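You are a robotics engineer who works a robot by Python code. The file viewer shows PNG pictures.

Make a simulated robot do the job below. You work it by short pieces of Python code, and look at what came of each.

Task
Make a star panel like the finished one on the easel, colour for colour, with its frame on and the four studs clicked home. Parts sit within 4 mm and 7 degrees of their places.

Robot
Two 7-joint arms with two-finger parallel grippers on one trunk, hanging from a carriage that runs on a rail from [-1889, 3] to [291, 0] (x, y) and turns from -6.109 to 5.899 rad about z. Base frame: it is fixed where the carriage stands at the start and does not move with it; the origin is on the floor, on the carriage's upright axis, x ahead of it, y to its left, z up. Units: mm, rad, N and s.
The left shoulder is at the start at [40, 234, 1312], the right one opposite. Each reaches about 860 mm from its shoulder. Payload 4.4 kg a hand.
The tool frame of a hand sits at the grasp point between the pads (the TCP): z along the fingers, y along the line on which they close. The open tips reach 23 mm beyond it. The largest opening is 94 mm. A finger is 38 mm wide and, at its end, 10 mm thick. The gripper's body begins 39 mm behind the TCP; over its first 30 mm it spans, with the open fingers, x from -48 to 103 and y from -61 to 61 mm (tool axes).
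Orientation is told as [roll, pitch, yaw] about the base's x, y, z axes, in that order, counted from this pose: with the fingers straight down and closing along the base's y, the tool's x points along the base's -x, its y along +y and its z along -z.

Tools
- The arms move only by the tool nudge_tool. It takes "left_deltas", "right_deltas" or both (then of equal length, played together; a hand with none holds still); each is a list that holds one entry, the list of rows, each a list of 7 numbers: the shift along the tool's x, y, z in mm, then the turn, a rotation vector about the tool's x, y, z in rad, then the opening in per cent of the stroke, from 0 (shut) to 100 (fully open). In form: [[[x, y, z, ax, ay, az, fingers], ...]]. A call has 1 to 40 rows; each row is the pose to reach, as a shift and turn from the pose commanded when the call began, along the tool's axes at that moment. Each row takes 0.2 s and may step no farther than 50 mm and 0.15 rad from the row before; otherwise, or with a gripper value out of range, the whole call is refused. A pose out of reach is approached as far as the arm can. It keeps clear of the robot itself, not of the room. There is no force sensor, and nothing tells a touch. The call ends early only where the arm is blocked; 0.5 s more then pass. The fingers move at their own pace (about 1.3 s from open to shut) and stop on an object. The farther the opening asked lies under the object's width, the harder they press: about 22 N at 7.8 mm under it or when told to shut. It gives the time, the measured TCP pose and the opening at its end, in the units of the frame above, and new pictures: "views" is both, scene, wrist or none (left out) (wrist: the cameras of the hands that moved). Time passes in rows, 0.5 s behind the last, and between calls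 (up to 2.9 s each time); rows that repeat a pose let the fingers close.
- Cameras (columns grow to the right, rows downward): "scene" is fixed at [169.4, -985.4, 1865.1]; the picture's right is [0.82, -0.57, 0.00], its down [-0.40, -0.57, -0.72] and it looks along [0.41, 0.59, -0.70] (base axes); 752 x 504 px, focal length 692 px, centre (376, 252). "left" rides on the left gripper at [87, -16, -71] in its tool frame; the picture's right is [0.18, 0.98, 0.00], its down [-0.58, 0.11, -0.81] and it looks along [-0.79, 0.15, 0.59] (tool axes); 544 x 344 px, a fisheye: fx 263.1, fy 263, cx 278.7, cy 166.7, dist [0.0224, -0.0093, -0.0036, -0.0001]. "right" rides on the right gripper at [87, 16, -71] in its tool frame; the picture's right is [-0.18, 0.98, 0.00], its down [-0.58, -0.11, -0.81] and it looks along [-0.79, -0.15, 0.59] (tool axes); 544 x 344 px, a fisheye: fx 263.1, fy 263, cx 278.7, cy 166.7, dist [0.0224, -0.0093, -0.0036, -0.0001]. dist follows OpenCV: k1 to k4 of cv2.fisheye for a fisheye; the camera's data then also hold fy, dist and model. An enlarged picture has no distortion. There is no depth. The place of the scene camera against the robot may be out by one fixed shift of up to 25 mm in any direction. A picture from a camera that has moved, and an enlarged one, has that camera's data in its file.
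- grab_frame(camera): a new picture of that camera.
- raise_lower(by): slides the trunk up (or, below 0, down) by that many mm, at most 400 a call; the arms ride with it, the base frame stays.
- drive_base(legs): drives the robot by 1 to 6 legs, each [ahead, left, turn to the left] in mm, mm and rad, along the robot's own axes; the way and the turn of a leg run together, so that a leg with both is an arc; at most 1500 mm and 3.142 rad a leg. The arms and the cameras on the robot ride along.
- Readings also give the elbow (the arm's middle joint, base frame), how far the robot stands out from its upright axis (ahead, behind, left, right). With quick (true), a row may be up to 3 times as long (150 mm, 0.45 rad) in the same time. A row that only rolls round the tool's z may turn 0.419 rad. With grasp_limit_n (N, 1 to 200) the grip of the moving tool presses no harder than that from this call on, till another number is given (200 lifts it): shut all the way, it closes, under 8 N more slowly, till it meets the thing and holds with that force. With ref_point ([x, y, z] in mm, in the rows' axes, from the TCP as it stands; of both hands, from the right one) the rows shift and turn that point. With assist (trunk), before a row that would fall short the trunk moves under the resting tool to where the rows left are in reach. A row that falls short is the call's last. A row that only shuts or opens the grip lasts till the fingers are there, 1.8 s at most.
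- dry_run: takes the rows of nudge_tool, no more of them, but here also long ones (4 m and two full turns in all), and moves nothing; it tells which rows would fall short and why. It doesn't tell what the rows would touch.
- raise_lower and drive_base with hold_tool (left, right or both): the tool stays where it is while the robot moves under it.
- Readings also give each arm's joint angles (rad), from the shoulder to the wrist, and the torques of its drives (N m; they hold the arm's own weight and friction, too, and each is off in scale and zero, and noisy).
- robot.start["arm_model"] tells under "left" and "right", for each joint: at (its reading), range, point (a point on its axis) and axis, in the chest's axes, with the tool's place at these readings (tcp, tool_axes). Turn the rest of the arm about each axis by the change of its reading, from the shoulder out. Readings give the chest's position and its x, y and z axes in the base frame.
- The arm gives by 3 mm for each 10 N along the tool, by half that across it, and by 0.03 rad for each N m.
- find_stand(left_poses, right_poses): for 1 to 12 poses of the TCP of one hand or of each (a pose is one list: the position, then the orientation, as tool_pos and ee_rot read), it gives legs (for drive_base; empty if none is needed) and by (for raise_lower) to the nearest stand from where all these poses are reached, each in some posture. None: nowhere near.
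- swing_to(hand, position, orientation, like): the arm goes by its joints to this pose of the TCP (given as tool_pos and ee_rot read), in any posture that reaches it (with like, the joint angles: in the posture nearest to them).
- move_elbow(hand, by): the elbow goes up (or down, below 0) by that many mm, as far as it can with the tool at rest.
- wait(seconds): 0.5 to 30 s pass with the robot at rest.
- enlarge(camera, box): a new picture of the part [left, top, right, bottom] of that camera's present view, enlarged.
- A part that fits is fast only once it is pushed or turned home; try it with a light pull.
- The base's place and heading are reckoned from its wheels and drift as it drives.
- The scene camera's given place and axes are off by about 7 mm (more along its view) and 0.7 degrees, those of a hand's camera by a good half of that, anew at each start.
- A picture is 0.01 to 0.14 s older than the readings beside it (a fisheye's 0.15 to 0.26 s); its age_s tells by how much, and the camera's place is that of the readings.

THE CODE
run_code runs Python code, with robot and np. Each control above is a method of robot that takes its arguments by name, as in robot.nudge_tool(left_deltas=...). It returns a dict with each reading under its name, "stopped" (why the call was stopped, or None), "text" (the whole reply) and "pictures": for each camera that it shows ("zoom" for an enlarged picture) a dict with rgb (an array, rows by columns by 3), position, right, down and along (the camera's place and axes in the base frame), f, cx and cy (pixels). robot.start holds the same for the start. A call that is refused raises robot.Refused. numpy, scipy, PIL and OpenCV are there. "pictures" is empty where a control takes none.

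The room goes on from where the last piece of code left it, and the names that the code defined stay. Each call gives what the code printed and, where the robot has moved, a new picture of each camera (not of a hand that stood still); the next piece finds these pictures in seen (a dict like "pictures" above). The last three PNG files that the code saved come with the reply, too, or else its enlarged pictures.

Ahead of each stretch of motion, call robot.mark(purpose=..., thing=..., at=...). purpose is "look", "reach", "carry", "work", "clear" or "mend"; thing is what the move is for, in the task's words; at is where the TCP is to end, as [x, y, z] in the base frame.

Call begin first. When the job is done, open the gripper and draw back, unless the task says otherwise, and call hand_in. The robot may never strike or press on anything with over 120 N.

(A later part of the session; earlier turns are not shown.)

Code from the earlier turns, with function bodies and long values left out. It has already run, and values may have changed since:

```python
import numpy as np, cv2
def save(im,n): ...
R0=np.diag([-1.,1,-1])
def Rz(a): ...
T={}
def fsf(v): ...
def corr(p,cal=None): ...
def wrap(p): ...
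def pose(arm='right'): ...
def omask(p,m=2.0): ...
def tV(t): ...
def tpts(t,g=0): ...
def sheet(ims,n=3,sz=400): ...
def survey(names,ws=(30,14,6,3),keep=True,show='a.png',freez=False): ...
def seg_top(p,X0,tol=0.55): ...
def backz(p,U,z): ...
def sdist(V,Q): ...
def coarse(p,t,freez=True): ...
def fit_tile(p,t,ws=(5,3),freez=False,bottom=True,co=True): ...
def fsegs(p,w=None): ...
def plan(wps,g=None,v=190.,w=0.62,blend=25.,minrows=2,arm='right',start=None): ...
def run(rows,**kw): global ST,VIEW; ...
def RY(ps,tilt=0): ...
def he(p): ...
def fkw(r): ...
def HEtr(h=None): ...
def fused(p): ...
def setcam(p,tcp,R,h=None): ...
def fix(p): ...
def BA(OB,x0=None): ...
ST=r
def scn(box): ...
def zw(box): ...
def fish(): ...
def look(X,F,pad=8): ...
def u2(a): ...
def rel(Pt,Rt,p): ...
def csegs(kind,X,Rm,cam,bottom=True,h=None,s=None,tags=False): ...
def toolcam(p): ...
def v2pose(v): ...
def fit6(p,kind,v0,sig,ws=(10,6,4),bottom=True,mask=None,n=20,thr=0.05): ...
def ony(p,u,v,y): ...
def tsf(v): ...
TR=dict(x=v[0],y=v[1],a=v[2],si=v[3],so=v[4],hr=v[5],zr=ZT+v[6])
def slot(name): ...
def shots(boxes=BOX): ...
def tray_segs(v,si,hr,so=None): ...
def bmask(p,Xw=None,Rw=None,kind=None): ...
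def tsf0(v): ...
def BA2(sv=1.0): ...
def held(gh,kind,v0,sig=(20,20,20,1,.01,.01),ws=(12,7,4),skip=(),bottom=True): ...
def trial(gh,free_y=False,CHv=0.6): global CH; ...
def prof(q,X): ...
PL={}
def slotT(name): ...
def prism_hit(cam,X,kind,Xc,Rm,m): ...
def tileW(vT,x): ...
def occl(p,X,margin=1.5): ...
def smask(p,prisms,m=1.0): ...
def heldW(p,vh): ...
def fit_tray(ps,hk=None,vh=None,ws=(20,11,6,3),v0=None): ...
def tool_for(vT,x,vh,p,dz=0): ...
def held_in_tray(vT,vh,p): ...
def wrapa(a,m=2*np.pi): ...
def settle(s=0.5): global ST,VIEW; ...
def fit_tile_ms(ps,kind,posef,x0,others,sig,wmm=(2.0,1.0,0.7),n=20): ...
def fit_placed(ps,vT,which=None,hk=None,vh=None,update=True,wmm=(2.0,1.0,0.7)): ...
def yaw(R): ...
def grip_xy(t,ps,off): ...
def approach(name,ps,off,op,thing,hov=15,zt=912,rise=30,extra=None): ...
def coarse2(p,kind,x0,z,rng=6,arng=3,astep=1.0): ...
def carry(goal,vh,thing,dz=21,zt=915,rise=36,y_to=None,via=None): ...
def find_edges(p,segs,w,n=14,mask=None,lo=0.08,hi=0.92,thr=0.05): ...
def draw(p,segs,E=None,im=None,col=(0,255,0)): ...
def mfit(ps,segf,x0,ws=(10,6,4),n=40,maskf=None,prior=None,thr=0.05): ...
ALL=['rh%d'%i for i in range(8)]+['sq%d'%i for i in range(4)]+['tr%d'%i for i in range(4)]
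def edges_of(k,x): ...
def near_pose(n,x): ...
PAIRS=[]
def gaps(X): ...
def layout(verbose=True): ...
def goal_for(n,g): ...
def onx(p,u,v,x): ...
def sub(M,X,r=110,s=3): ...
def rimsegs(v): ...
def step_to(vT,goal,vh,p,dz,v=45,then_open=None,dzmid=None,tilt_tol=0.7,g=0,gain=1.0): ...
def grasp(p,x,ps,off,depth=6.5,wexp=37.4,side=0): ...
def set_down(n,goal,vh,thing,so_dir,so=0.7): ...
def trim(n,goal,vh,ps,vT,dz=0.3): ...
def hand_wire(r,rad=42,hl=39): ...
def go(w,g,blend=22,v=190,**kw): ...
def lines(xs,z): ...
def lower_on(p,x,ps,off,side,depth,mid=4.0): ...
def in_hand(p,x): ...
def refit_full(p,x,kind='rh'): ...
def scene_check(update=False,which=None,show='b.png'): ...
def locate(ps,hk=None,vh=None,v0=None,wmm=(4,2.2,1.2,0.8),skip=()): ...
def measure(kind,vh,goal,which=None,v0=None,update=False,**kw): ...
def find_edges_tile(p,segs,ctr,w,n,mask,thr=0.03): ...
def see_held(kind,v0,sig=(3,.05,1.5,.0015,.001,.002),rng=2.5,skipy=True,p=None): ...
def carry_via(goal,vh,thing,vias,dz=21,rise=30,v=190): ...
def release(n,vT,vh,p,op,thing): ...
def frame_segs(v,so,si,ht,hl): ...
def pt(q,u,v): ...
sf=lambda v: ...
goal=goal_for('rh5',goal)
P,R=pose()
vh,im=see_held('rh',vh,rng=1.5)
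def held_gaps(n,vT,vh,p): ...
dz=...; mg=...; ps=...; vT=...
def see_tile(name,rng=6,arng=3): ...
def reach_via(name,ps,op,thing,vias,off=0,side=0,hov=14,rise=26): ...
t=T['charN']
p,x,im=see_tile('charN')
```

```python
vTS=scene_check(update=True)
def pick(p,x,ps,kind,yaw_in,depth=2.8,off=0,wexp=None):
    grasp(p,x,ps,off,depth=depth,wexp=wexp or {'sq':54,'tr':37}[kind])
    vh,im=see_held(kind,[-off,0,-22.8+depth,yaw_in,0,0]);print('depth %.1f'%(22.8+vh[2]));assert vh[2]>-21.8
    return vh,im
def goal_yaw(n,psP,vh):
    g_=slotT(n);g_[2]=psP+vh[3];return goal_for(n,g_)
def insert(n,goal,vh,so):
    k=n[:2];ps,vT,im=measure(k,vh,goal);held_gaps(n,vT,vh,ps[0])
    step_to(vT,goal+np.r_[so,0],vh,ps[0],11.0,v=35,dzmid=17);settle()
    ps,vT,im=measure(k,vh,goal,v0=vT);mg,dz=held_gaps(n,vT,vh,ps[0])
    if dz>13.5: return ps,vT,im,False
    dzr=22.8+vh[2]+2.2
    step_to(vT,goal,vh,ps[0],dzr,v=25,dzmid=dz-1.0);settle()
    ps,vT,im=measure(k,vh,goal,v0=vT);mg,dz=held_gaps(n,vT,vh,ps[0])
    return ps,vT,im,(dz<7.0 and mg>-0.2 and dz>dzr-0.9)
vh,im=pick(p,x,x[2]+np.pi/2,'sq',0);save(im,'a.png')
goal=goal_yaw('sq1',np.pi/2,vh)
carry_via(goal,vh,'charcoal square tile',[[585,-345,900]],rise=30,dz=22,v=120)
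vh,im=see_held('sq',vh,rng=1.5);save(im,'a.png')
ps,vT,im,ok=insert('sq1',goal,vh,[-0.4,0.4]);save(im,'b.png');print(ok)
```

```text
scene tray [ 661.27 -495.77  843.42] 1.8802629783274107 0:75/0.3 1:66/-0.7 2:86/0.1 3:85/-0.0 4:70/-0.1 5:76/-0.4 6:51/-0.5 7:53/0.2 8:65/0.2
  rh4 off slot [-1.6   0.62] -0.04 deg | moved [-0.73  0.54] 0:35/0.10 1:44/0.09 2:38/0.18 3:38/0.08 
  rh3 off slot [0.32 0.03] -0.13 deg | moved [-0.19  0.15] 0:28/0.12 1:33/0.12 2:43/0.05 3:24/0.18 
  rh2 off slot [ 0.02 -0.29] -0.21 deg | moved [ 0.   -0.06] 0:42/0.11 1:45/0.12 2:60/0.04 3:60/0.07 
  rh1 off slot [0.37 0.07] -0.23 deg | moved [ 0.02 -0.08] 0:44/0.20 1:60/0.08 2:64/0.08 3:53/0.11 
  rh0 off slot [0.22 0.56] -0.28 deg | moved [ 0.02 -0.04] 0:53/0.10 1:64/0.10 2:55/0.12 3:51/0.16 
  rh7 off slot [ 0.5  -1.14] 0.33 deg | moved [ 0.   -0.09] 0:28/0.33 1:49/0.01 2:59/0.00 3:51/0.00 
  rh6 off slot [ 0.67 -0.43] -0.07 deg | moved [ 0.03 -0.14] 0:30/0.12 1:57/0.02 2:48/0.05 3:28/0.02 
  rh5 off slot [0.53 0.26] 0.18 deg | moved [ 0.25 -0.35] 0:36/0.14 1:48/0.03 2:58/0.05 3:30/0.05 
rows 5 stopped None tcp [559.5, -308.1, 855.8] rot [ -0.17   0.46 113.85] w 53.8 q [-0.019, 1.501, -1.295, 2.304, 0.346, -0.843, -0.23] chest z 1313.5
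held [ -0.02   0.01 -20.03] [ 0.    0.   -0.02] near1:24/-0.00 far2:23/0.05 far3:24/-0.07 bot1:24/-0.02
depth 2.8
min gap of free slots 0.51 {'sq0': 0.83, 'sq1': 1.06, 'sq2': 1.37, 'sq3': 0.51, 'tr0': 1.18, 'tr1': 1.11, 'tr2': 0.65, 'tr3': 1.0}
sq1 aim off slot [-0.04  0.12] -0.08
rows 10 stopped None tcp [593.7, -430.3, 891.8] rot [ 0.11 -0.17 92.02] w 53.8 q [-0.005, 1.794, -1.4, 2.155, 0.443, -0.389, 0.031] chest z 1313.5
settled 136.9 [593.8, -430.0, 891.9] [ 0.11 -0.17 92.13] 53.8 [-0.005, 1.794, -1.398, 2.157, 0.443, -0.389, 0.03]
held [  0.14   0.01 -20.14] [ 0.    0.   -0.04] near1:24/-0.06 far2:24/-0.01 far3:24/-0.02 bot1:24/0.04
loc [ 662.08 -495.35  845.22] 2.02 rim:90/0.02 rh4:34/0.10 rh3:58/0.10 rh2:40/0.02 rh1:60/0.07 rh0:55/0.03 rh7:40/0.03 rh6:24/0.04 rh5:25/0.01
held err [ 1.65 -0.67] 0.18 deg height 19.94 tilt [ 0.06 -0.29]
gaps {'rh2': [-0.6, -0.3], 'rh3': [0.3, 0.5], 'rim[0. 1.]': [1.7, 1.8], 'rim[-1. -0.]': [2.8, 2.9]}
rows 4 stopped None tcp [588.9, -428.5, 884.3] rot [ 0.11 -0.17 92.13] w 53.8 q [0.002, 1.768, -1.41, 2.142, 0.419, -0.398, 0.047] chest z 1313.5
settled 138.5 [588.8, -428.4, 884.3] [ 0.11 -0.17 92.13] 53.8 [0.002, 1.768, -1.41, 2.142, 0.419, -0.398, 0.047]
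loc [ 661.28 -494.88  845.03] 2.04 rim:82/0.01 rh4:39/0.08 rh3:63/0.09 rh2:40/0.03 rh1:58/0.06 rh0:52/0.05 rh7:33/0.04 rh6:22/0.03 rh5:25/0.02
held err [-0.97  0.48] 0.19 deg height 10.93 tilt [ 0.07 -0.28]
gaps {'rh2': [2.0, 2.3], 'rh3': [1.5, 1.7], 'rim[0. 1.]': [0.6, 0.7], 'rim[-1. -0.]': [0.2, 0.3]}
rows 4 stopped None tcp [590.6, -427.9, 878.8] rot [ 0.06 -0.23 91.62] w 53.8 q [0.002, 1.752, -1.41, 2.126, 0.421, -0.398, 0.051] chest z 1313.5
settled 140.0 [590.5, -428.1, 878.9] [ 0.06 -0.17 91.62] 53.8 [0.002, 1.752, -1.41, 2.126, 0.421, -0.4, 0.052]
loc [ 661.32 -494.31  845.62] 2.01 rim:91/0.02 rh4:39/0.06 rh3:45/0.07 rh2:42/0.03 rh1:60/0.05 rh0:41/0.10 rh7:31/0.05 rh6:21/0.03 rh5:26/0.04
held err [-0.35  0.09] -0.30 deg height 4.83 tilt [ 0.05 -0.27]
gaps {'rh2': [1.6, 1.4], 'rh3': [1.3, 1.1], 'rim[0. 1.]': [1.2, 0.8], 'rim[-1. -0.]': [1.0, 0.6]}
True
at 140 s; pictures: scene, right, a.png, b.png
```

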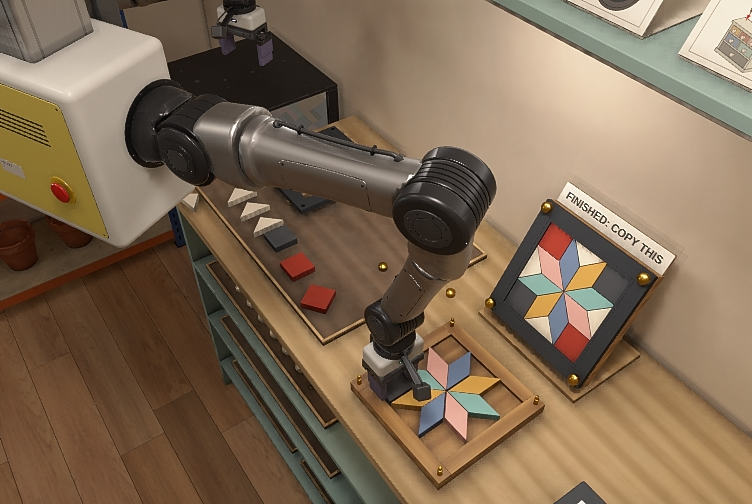

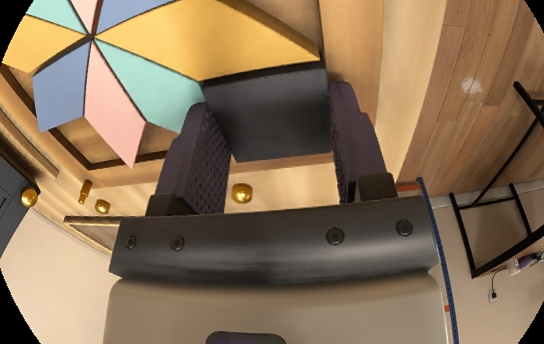

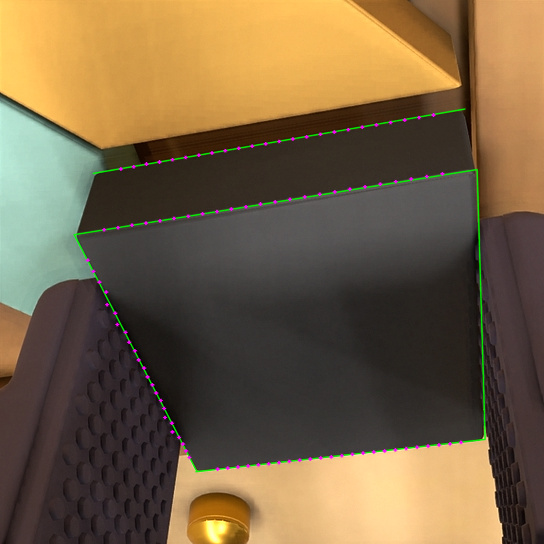

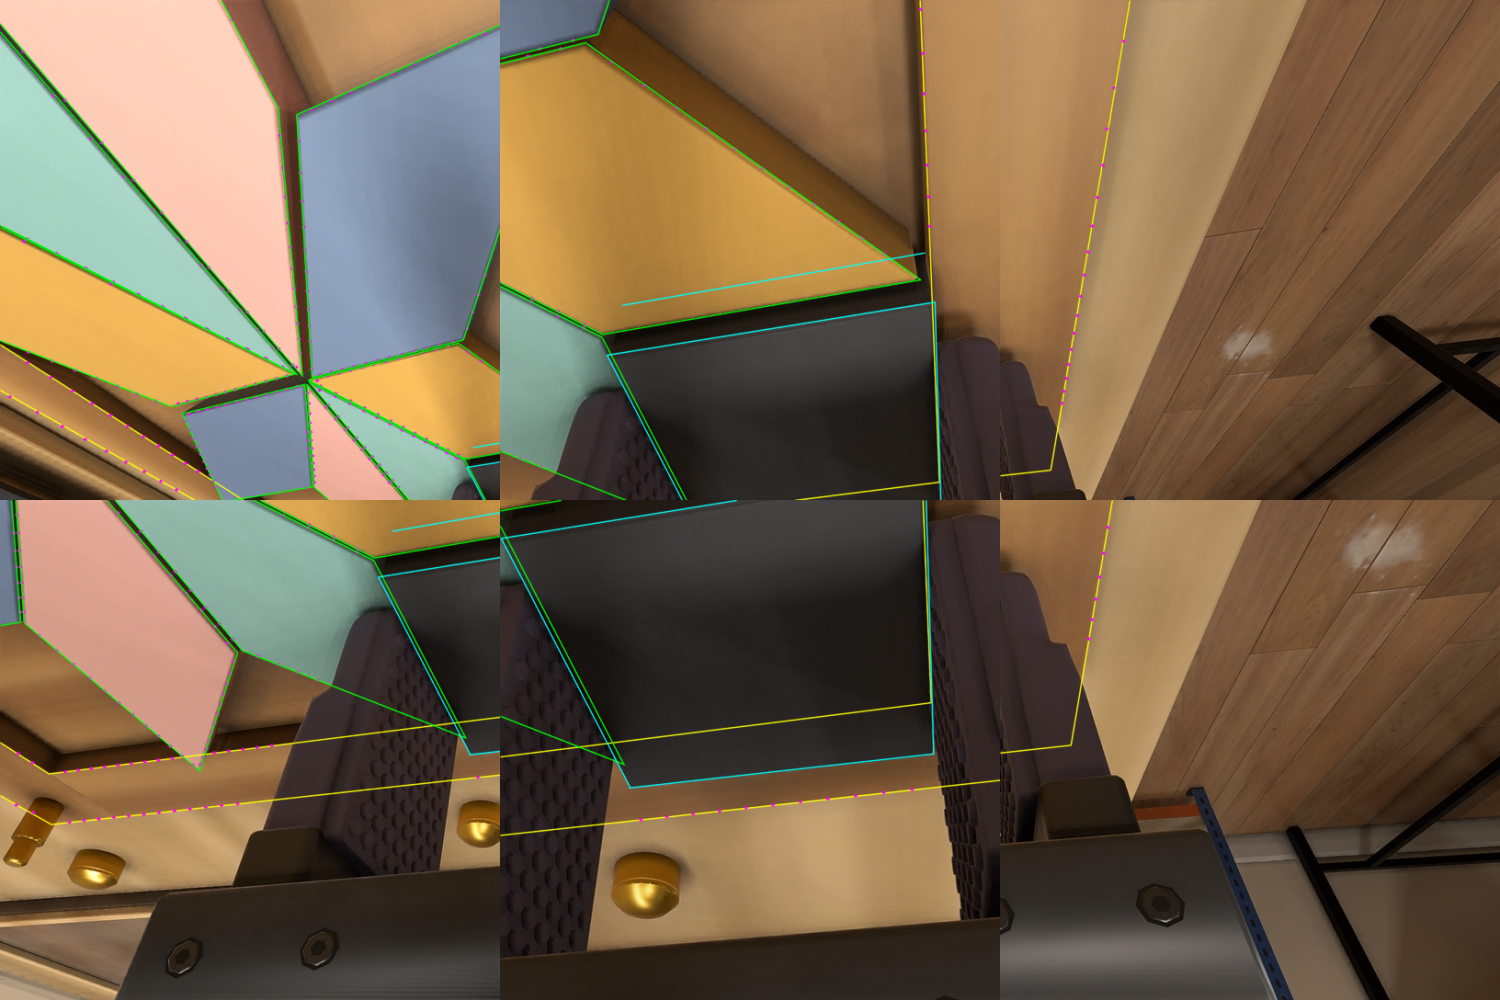

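```python
release('sq1',vT,vh,ps[0],65,'charcoal square tile')
t=T['red2']
reach_via('red2',t['a']+np.pi/2,65,'red square tile',[[600,-380,902],[615,-260,896]],hov=14,rise=20)
p,x,im=see_tile('red2');save(im,'a.png')
vTS=scene_check(update=True)
```

```text
rows 1 stopped None tcp [590.6, -428.1, 878.9] rot [ 0.06 -0.17 91.62] w 65.1 q [0.002, 1.752, -1.41, 2.126, 0.421, -0.4, 0.052] chest z 1313.5
rows 11 stopped None tcp [595.5, -164.4, 879.4] rot [  0.23  -0.06 125.54] w 65.1 q [0.192, 1.159, -1.145, 2.374, 0.599, -1.339, -0.534] chest z 1313.0
settled 144.0 [595.5, -164.6, 879.4] [  0.23  -0.06 125.42] 65.1 [0.192, 1.159, -1.143, 2.374, 0.599, -1.337, -0.532]
[ 596.44 -163.08    0.62  842.88] ('far', 0):24/-0.3 ('far', 1):24/0.1 ('near', 2):24/0.0 ('far', 3):24/0.2 ('bot', 2):24/-0.1
red2 seen d [1.04 1.38] da 0.08 dz -0.37
scene tray [ 661.26 -495.75  843.42] 1.8647872912245715 0:55/0.3 1:55/-0.8 2:86/0.1 3:85/0.0 4:51/0.0 5:76/-0.4 6:50/-0.4 7:53/0.2 8:65/0.2
  rh4 off slot [-1.6   0.58] -0.03 deg | moved [-0.   -0.04] 0:35/0.10 1:44/0.10 2:38/0.17 3:38/0.09 
  rh3 off slot [ 0.33 -0.  ] -0.15 deg | moved [ 0.   -0.03] 0:27/0.14 1:34/0.10 2:43/0.04 3:24/0.11 
  rh2 off slot [ 0.05 -0.37] -0.27 deg | moved [ 0.03 -0.08] 0:42/0.19 1:45/0.15 2:60/0.05 3:60/0.07 
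  rh1 off slot [0.37 0.07] -0.22 deg | moved [-0. -0.] 0:44/0.21 1:60/0.09 2:64/0.07 3:53/0.11 
  rh0 off slot [0.19 0.53] -0.25 deg | moved [-0.03 -0.03] 0:53/0.09 1:64/0.08 2:55/0.12 3:51/0.15 
  rh7 off slot [ 0.52 -1.16] 0.33 deg | moved [ 0.02 -0.02] 0:28/0.38 1:49/0.00 2:59/0.01 3:51/0.00 
  rh6 off slot [ 0.68 -0.45] -0.05 deg | moved [ 0.01 -0.02] 0:31/0.17 1:57/0.02 2:48/0.05 3:28/0.02 
  rh5 off slot [0.55 0.23] 0.19 deg | moved [ 0.02 -0.03] 0:36/0.14 1:48/0.04 2:58/0.05 3:30/0.05 
  sq1 off slot [-0.04  0.21] -0.30 deg | moved [0.34 0.01] 0:21/0.07 1:23/0.02 2:43/0.03 3:36/0.01
at 144 s; pictures: scene, right, a.png, b.png
```

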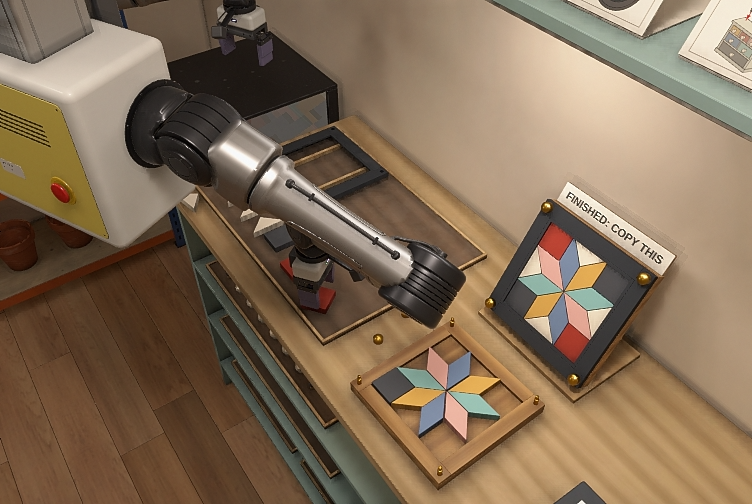

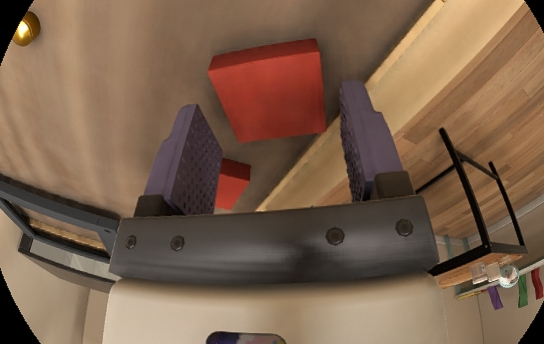

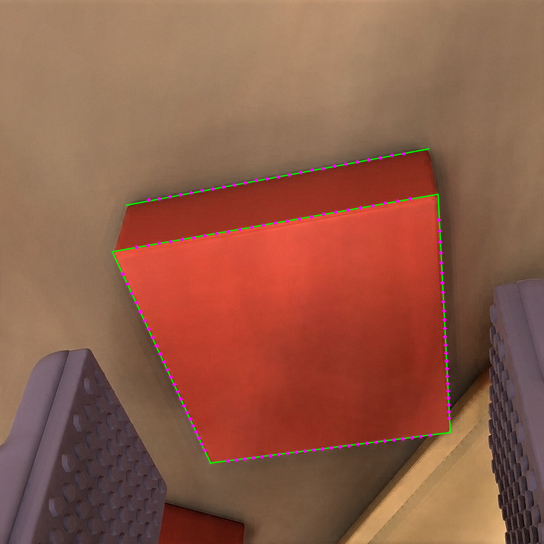

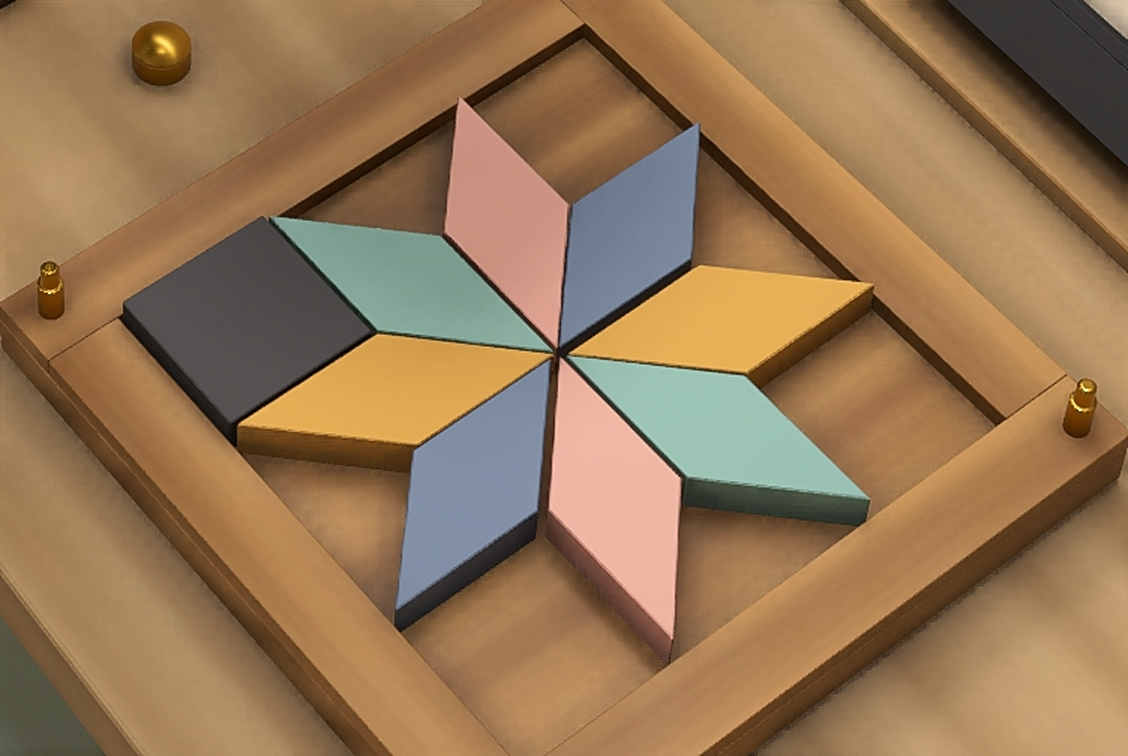

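```python
vh,im=pick(p,x,x[2]+np.pi/2,'sq',0);save(im,'a.png')
goal=goal_yaw('sq2',np.pi/2,vh)
carry_via(goal,vh,'red square tile',[[615,-215,900],[622,-400,912]],rise=24,dz=22)
vh,im=see_held('sq',vh,rng=1.5);save(im,'a.png')
ps,vT,im,ok=insert('sq2',goal,vh,[-0.3,-0.3]);save(im,'b.png');print(ok)
```

```text
rows 5 stopped None tcp [594.5, -163.6, 861.6] rot [  0.23  -0.06 125.42] w 54.1 q [0.176, 1.133, -1.157, 2.325, 0.572, -1.311, -0.543] chest z 1313.0
held [  0.42  -0.   -18.79] [ 0.01 -0.    0.01] near1:24/0.09 far2:24/-0.03 far3:24/0.01 bot1:24/-0.04
depth 4.0
min gap of free slots 0.51 {'sq0': 0.85, 'sq2': 1.38, 'sq3': 0.51, 'tr0': 1.18, 'tr1': 1.11, 'tr2': 0.66, 'tr3': 0.99}
sq2 aim off slot [0.22 0.21] 0.04
rows 14 stopped None tcp [598.0, -565.0, 893.8] rot [ 0.17 -0.06 92.07] w 54.1 q [-0.084, 1.834, -1.508, 1.808, 0.661, 0.037, -0.241] chest z 1313.0
settled 149.9 [597.9, -564.9, 893.9] [ 0.17 -0.06 92.07] 54.1 [-0.084, 1.834, -1.508, 1.808, 0.661, 0.035, -0.241]
held [  0.45  -0.01 -18.72] [ 0.02 -0.01  0.04] near1:24/0.05 far2:24/-0.09 far3:24/0.08 bot1:24/0.01
loc [ 661.21 -493.06  845.23] 1.96 rim:172/0.02 rh6:33/0.01 rh4:12/0.05 rh3:31/0.02 rh2:10/0.08 rh7:26/0.02
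held err [ 2.15 -1.17] 0.12 deg height 22.30 tilt [ 0.16 -0.07]
gaps {'rh4': [2.5, 2.7], 'rh5': [-0.7, -0.7], 'rim[-1. -0.]': [3.5, 3.7], 'rim[ 0. -1.]': [0.2, 0.3]}
rows 4 stopped None tcp [595.9, -563.2, 882.5] rot [ 0.17 -0.06 92.07] w 54.1 q [-0.042, 1.806, -1.541, 1.791, 0.66, 0.021, -0.25] chest z 1313.0
settled 151.6 [595.7, -562.9, 882.2] [ 0.17 -0.06 92.07] 54.1 [-0.04, 1.805, -1.543, 1.791, 0.66, 0.021, -0.25]
loc [ 660.7  -492.85  844.99] 1.98 rim:167/0.03 rh6:27/0.03 rh4:18/0.01 rh3:14/0.05 rh7:25/0.03 rh5:1/0.54
held err [-0.17 -0.26] 0.18 deg height 11.08 tilt [ 0.15 -0.05]
gaps {'rh4': [1.6, 1.8], 'rh5': [1.6, 1.6], 'rim[-1. -0.]': [1.2, 1.4], 'rim[ 0. -1.]': [1.1, 1.3]}
rows 3 stopped None tcp [594.4, -563.2, 877.8] rot [ 0.17 -0.06 92.07] w 54.1 q [-0.035, 1.792, -1.546, 1.78, 0.66, 0.017, -0.25] chest z 1313.0
settled 153.0 [594.4, -563.2, 877.8] [ 0.17 -0.06 92.07] 54.1 [-0.035, 1.792, -1.546, 1.78, 0.66, 0.017, -0.25]
loc [ 661.26 -493.72  845.  ] 2.00 rim:139/0.02 rh4:20/0.01 rh3:12/0.05 rh7:25/0.03 rh6:25/0.04
held err [-0.15 -0.04] 0.13 deg height 6.05 tilt [ 0.11 -0.03]
gaps {'rh4': [1.4, 1.6], 'rh5': [1.6, 1.6], 'rim[-1. -0.]': [1.2, 1.4], 'rim[ 0. -1.]': [1.3, 1.5]}
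True
at 153 s; pictures: scene, right, a.png, b.png
```

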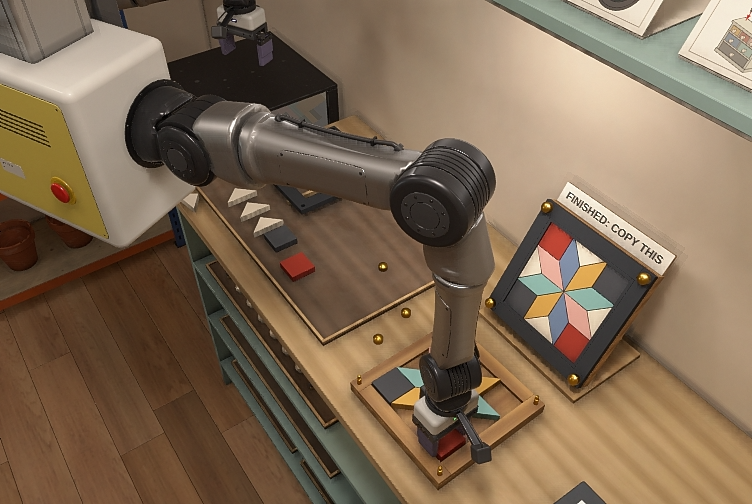

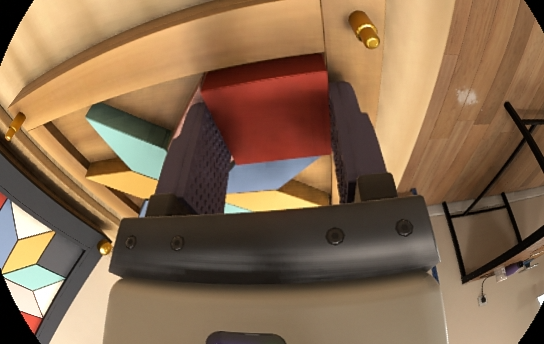

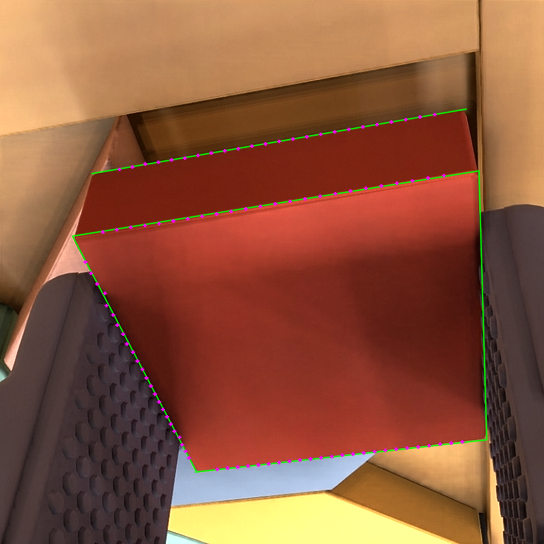

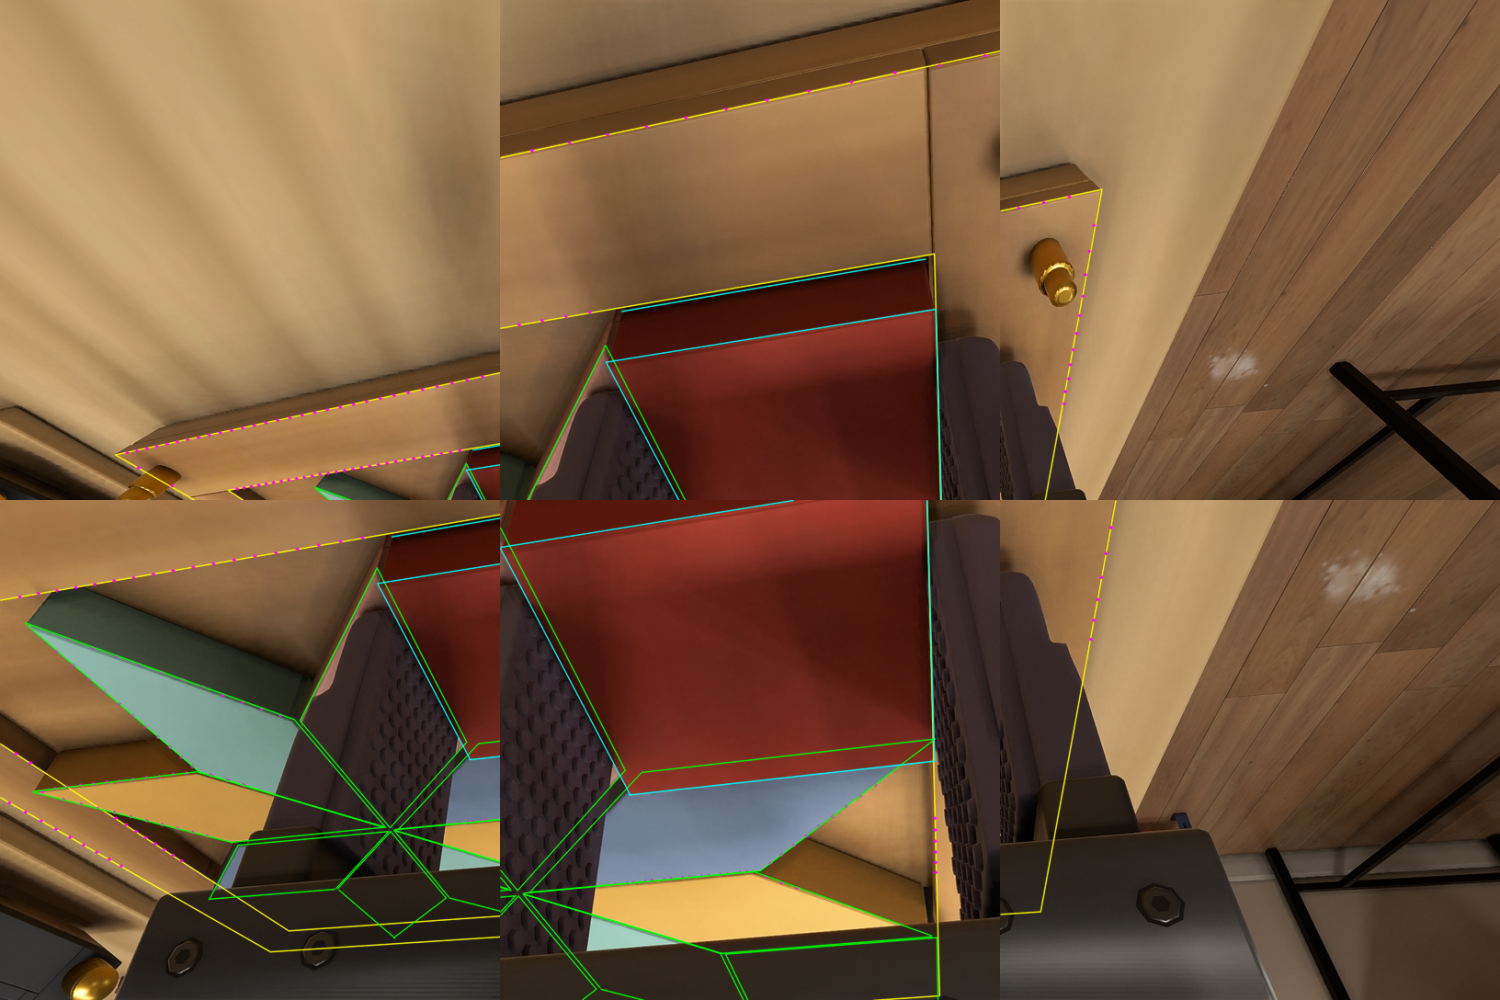

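```python
def scene_check(update=False,which=None,show='b.png'):
    bx=[[375,330,465,390],[435,330,525,390],[350,365,440,425],[410,365,500,425],[465,365,555,425],[380,405,470,465],[430,405,520,465],[400,435,490,495],[410,312,500,372]]
    qs=[scn(b) for b in bx]
    for q in qs: q.update(tcp=np.array([0,0,5000.]),R=R0,open=50)
    v0=vTS;pr=[(k,*tileW(v0,x),1.0) for k,x in PL.values()];idx=[0,1,2,3,4,7,8,9,11]
    sf=lambda v:[tray_segs(v,TR['si'],TR['hr'],TR['so'])[i] for i in idx]
    v,Es,info=mfit(qs,sf,v0,ws=(8,4,3),maskf=lambda p:smask(p,pr),thr=0.03,prior=lambda v:np.r_[(v[2]-v0[2])/0.005,(v[4:]-v0[4:])/0.00001]);print('scene tray',v[:3],np.degrees(v[3]).round(2),info)
    import io,contextlib
    b_=io.StringIO()
    with contextlib.redirect_stdout(b_): fit_placed(qs,v,which,update=update,wmm=(1.6,1.0,0.7))
    print('\n'.join(l.split('] 0:')[0]+('] WEAK' if 'WEAK' in l else ']') for l in b_.getvalue().splitlines()))
    q=scn([365,330,530,460]);save(cv2.resize(q['rgb'],None,fx=1.3,fy=1.3,interpolation=cv2.INTER_CUBIC),show);return v
release('sq2',vT,vh,ps[0],65,'red square tile')
t=T['red1']
reach_via('red1',t['a']+np.pi/2,65,'red square tile',[[605,-510,905],[630,-330,903],[630,-170,893]],hov=14,rise=20)
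p,x,im=see_tile('red1');save(im,'a.png')
vTS=scene_check(update=True,show='c.png')
vh,im=pick(p,x,x[2]+np.pi/2,'sq',0,depth=2.5);save(im,'a.png')
goal=goal_yaw('sq0',np.pi/2,vh)
carry_via(goal,vh,'red square tile',[[630,-110,900],[695,-330,912]],rise=26,dz=22)
vh,im=see_held('sq',vh,rng=1.5);save(im,'a.png')
ps,vT,im,ok=insert('sq0',goal,vh,[0.4,0.4]);save(im,'b.png');print(ok)
```

```text
rows 1 stopped None tcp [594.5, -563.2, 877.8] rot [ 0.17 -0.06 92.07] w 65.0 q [-0.035, 1.792, -1.546, 1.78, 0.66, 0.017, -0.25] chest z 1313.0
rows 17 stopped None tcp [608.0, -59.6, 883.2] rot [-0.17 -0.06 90.07] w 65.0 q [0.428, 0.864, -1.251, 2.278, 0.654, -1.555, 0.168] chest z 1313.6
settled 158.2 [608.1, -59.9, 883.3] [-0.17 -0.06 90.07] 65.0 [0.426, 0.866, -1.251, 2.279, 0.654, -1.555, 0.168]
[608.31 -58.41   0.   843.32] ('far', 0):24/-0.3 ('far', 1):24/0.1 ('near', 2):24/0.0 ('far', 3):24/0.2 ('bot', 2):24/-0.1
red1 seen d [0.79 1.82] da 0.09 dz 0.06
scene tray [ 661.29 -495.74  843.42] 1.87 0:55/0.5 1:66/0.2 2:86/0.3 3:85/0.2 4:51/0.1 5:76/-0.3 6:50/-0.3 7:53/0.0 8:65/0.3
  rh4 off slot [-1.6   0.58] -0.02 deg | moved [-0.   -0.01]
  rh3 off slot [ 0.28 -0.02] -0.15 deg | moved [-0.05 -0.02]
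  rh2 off slot [-0.   -0.38] -0.25 deg | moved [-0.05 -0.01]
  rh1 off slot [0.31 0.04] -0.23 deg | moved [-0.06 -0.03]
  rh0 off slot [0.16 0.51] -0.26 deg | moved [-0.03 -0.02]
  rh7 off slot [ 0.49 -1.17] 0.33 deg | moved [-0.03 -0.01]
  rh6 off slot [ 0.65 -0.46] -0.05 deg | moved [-0.03 -0.01]
  rh5 off slot [0.53 0.24] 0.20 deg | moved [-0.01  0.01]
  sq1 off slot [-0.13  0.2 ] -0.26 deg | moved [-0.09 -0.01]
  sq2 off slot [0.01 0.16] 0.28 deg | moved [-0.06 -0.02]
rows 5 stopped None tcp [609.1, -58.6, 863.7] rot [-0.17  0.   89.73] w 54.1 q [0.41, 0.845, -1.264, 2.224, 0.625, -1.517, 0.154] chest z 1313.6
held [ -0.48  -0.   -19.59] [-0.01  0.    0.01] near1:24/0.04 far2:24/-0.01 far3:24/-0.01 bot1:24/-0.04
depth 3.2
min gap of free slots 0.50 {'sq0': 0.86, 'sq3': 0.5, 'tr0': 1.19, 'tr1': 1.12, 'tr2': 0.64, 'tr3': 0.98}
sq0 aim off slot [0.27 0.29] -0.12
rows 14 stopped None tcp [726.5, -423.8, 892.5] rot [-0.11 -0.17 91.9 ] w 54.1 q [0.209, 1.693, -1.223, 1.897, 1.285, -0.578, -0.773] chest z 1313.6
settled 164.2 [726.7, -423.6, 892.4] [-0.11 -0.17 91.9 ] 54.1 [0.209, 1.693, -1.223, 1.897, 1.285, -0.578, -0.773]
held [ -0.32  -0.   -19.72] [-0.01  0.    0.03] near1:24/0.08 far2:24/-0.01 far3:24/0.03 bot1:24/-0.05
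loc [ 660.58 -494.78  845.8 ] 2.01 rim:121/0.02 rh0:33/0.04 rh7:26/0.04 rh1:37/0.07 rh4:12/0.01 rh3:35/0.03 rh2:68/0.02 rh6:5/0.13 rh5:2/0.04 sq1:61/0.04
held err [ 1.09 -1.08] 0.03 deg height 19.12 tilt [-0.14 -0.25]
gaps {'rh0': [-0.2, -0.1], 'rh1': [2.0, 2.1], 'rim[0. 1.]': [2.0, 2.0], 'rim[ 1. -0.]': [-0.1, -0.2]}
rows 3 stopped None tcp [726.2, -422.4, 884.1] rot [-0.11 -0.17 91.9 ] w 54.1 q [0.208, 1.672, -1.223, 1.881, 1.271, -0.578, -0.766] chest z 1313.6
settled 165.7 [726.3, -422.3, 884.1] [-0.11 -0.17 91.9 ] 54.1 [0.208, 1.672, -1.223, 1.881, 1.269, -0.578, -0.766]
loc [ 659.76 -494.85  845.68] 2.00 rim:122/0.03 rh0:48/0.03 rh7:25/0.04 rh1:39/0.06 rh4:10/0.01 rh3:31/0.02 rh2:69/0.03 rh6:2/0.08 rh5:3/0.02 sq1:55/0.04
held err [1.55 0.55] 0.02 deg height 11.11 tilt [-0.11 -0.21]
gaps {'rh0': [1.4, 1.6], 'rh1': [2.4, 2.5], 'rim[0. 1.]': [0.4, 0.3], 'rim[ 1. -0.]': [-0.6, -0.7]}
rows 4 stopped None tcp [725.9, -422.9, 878.3] rot [-0.11 -0.17 91.9 ] w 54.1 q [0.202, 1.66, -1.229, 1.871, 1.257, -0.571, -0.757] chest z 1313.6
settled 167.4 [725.9, -422.7, 878.1] [-0.11 -0.17 91.9 ] 54.1 [0.202, 1.66, -1.229, 1.871, 1.257, -0.571, -0.757]
loc [ 660.94 -494.82  845.  ] 2.07 rim:129/0.02 rh0:36/0.03 rh7:26/0.06 rh1:37/0.07 rh4:10/0.01 rh3:29/0.03 rh2:71/0.03 rh6:3/0.14 rh5:2/0.01 sq1:54/0.05
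held err [-0.02  0.39] 0.02 deg height 4.97 tilt [-0.14 -0.24]
gaps {'rh0': [1.2, 1.4], 'rh1': [0.9, 1.0], 'rim[0. 1.]': [0.6, 0.5], 'rim[ 1. -0.]': [1.0, 0.9]}
True
at 167 s; pictures: scene, right, c.png, a.png, b.png
```

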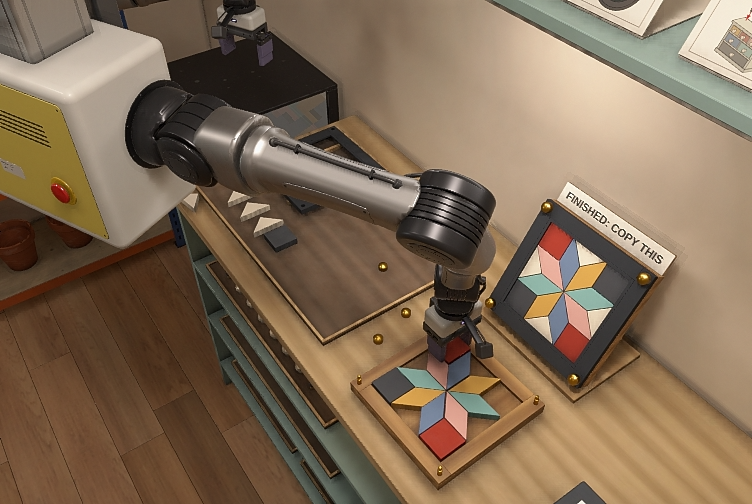

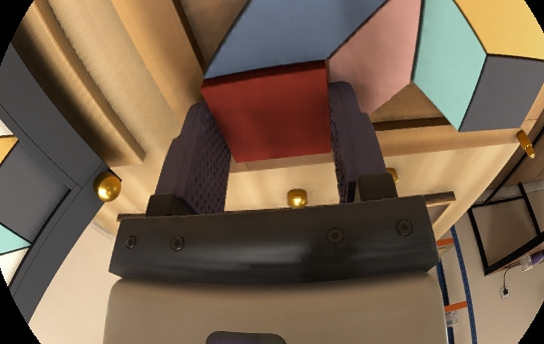

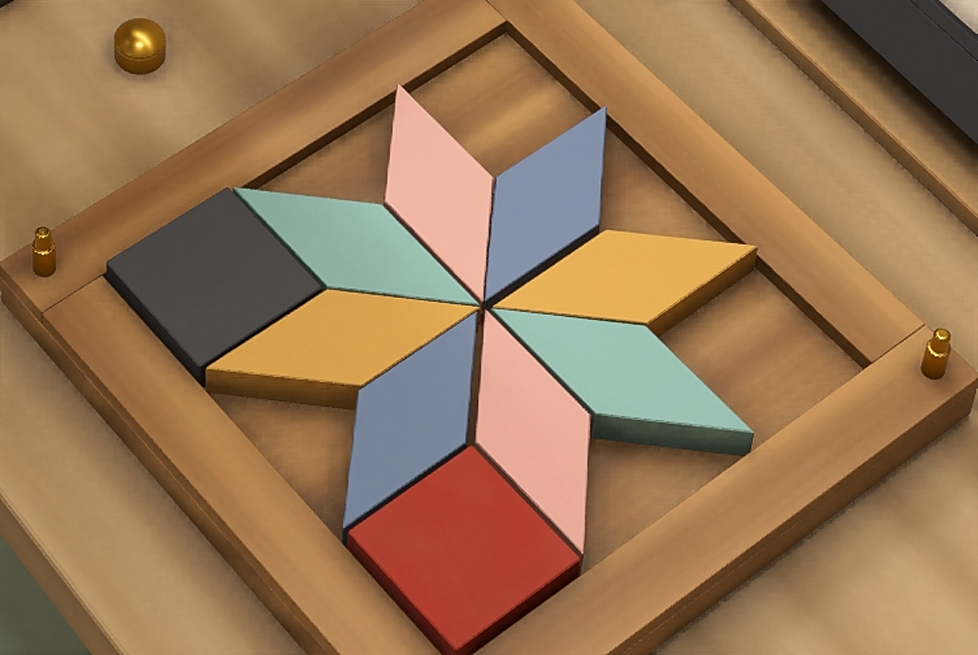

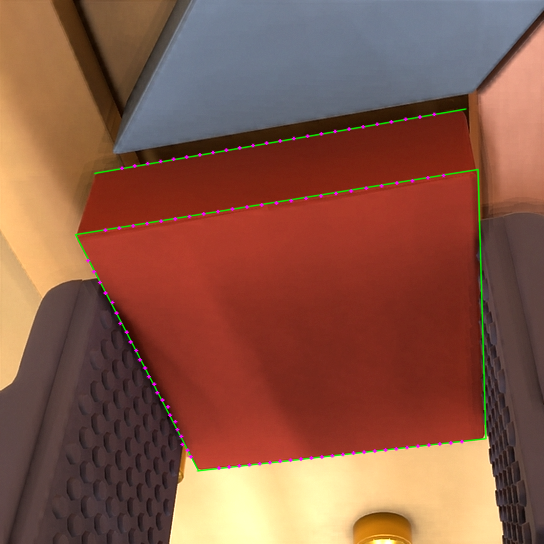

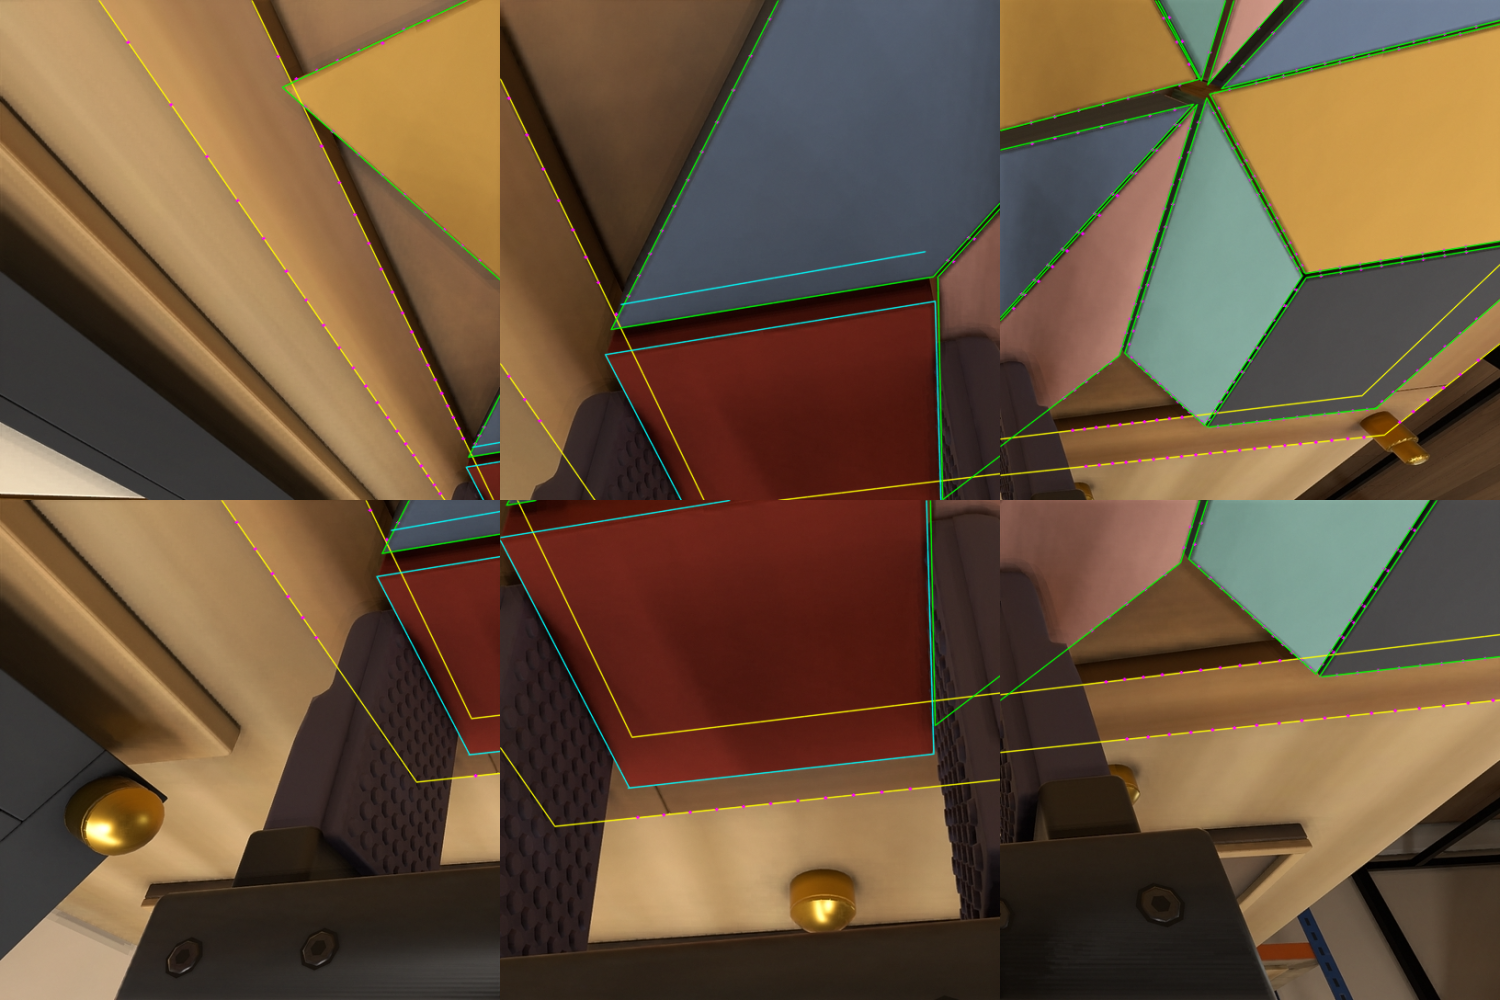

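```python
import inspect
release('sq0',vT,vh,ps[0],65,'red square tile')
print({k:{a:(round(b,2) if not isinstance(b,str) else b) for a,b in t.items() if not hasattr(b,'shape') or b.shape==()} for k,t in T.items() if k.startswith('char') or k.startswith('tri')})
psi=T['char1']['a']+np.pi/2
print(np.degrees(psi))
```

```text
rows 1 stopped None tcp [725.9, -422.7, 878.0] rot [-0.11 -0.17 91.9 ] w 65.0 q [0.202, 1.658, -1.229, 1.871, 1.257, -0.571, -0.757] chest z 1313.6
{'tri1': {'k': 'tr', 'x': np.float64(616.42), 'y': np.float64(229.01), 'a': np.float64(1.57), 'z': np.float64(843.26), 'mat': 1, 'sx': np.float64(623.24), 'sy': np.float64(229.82), 'sa': np.float64(1.58), 'sz': 834.5}, 'tri2': {'k': 'tr', 'x': np.float64(616.03), 'y': np.float64(164.91), 'a': np.float64(1.57), 'z': np.float64(843.26), 'mat': 1, 'sx': np.float64(623.43), 'sy': np.float64(167.11), 'sa': np.float64(1.58), 'sz': 834.5}, 'tri3': {'k': 'tr', 'x': np.float64(615.88), 'y': np.float64(100.86), 'a': np.float64(1.57), 'z': np.float64(843.26), 'mat': 1, 'sx': np.float64(623.63), 'sy': np.float64(104.36), 'sa': np.float64(1.58), 'sz': 834.5}, 'tri4': {'k': 'tr', 'x': np.float64(520.12), 'y': np.float64(287.42), 'a': np.float64(0.18), 'z': np.float64(834.96), 'mat': 0, 'sx': np.float64(526.86), 'sy': np.float64(281.1), 'sa': np.float64(0.19), 'sz': 830.5}, 'char1': {'k': 'sq', 'x': np.float64(621.86), 'y': np.float64(38.19), 'a': np.float64(-0.02), 'z': np.float64(843.26), 'mat': 1, 'sx': np.float64(629.54), 'sy': np.float64(42.55), 'sa': np.float64(-0.01), 'sz': 834.5}, 'charN': {'k': 'sq', 'x': np.float64(559.37), 'y': np.float64(-310.47), 'a': np.float64(0.42), 'z': np.float64(834.96), 'mat': 0, 'sx': np.float64(568.02), 'sy': np.float64(-302.66), 'sa': np.float64(0.42), 'sz': 830.5}}
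89.07062108652131
at 168 s; pictures: scene, right
```

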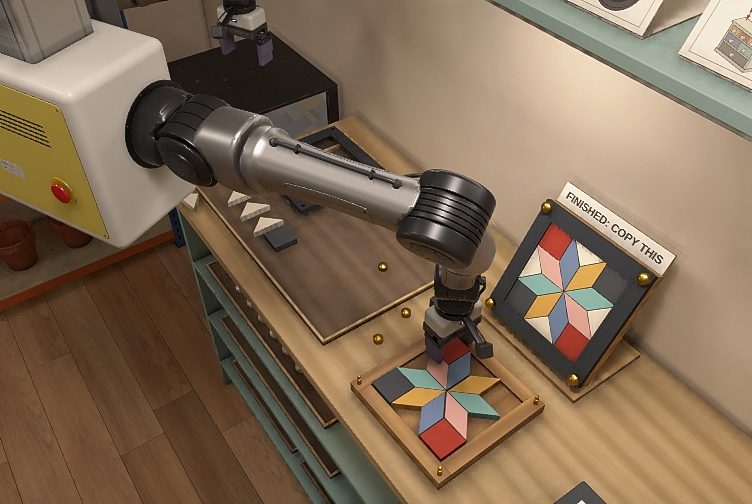

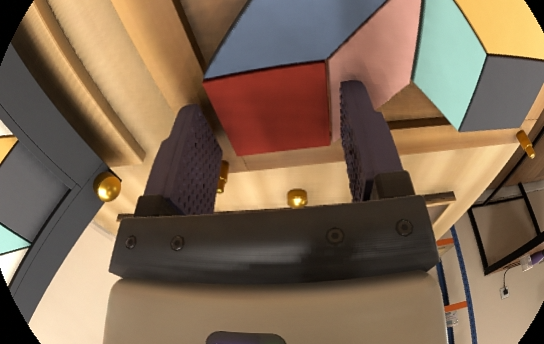

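```python
reach_via('char1',psi,65,'charcoal square tile',[[705,-300,925],[660,-100,915]])
p,x,im=see_tile('char1');save(im,'a.png')
vTS=scene_check(update=True,show='c.png')
```

```text
rows 16 stopped None tcp [623.5, 39.6, 879.9] rot [-0.11  0.17 89.09] w 65.0 q [0.532, 0.586, -1.25, 2.082, 0.686, -1.67, 0.188] chest z 1314.0
settled 172.2 [623.5, 39.3, 879.9] [-0.06  0.11 89.27] 65.0 [0.532, 0.586, -1.25, 2.082, 0.686, -1.669, 0.188]
[623.28  38.82  -0.02 842.78] ('far', 0):24/-1.4 ('far', 1):24/0.2 ('near', 2):24/0.1 ('far', 3):24/0.6 ('bot', 2):24/-0.3
char1 seen d [1.42 0.63] da 0.00 dz -0.47
scene tray [ 661.29 -495.72  843.42] 1.87 0:25/0.6 1:62/0.1 2:86/0.1 3:58/0.1 4:23/0.1 5:50/-0.3 6:50/-0.1 7:53/0.1 8:65/0.3
  rh4 off slot [-1.61  0.56] -0.03 deg | moved [-0.01 -0.02]
  rh3 off slot [ 0.32 -0.07] -0.20 deg | moved [ 0.04 -0.05]
  rh2 off slot [-0.   -0.39] -0.26 deg | moved [-0.   -0.01]
  rh1 off slot [0.35 0.05] -0.28 deg | moved [0.04 0.01]
  rh0 off slot [0.18 0.54] -0.21 deg | moved [0.02 0.03]
  rh7 off slot [ 0.49 -1.19] 0.33 deg | moved [-0.   -0.03]
  rh6 off slot [ 0.63 -0.48] -0.04 deg | moved [-0.01 -0.02]
  rh5 off slot [0.53 0.22] 0.19 deg | moved [-0.01 -0.02]
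  sq1 off slot [-0.1   0.19] -0.29 deg | moved [ 0.03 -0.01]
  sq2 off slot [0.01 0.15] 0.28 deg | moved [-0.   -0.01]
  sq0 off slot [0.34 0.56] -0.04 deg | moved [ 0.08 -0.12]
at 172 s; pictures: scene, right, a.png, c.png
```

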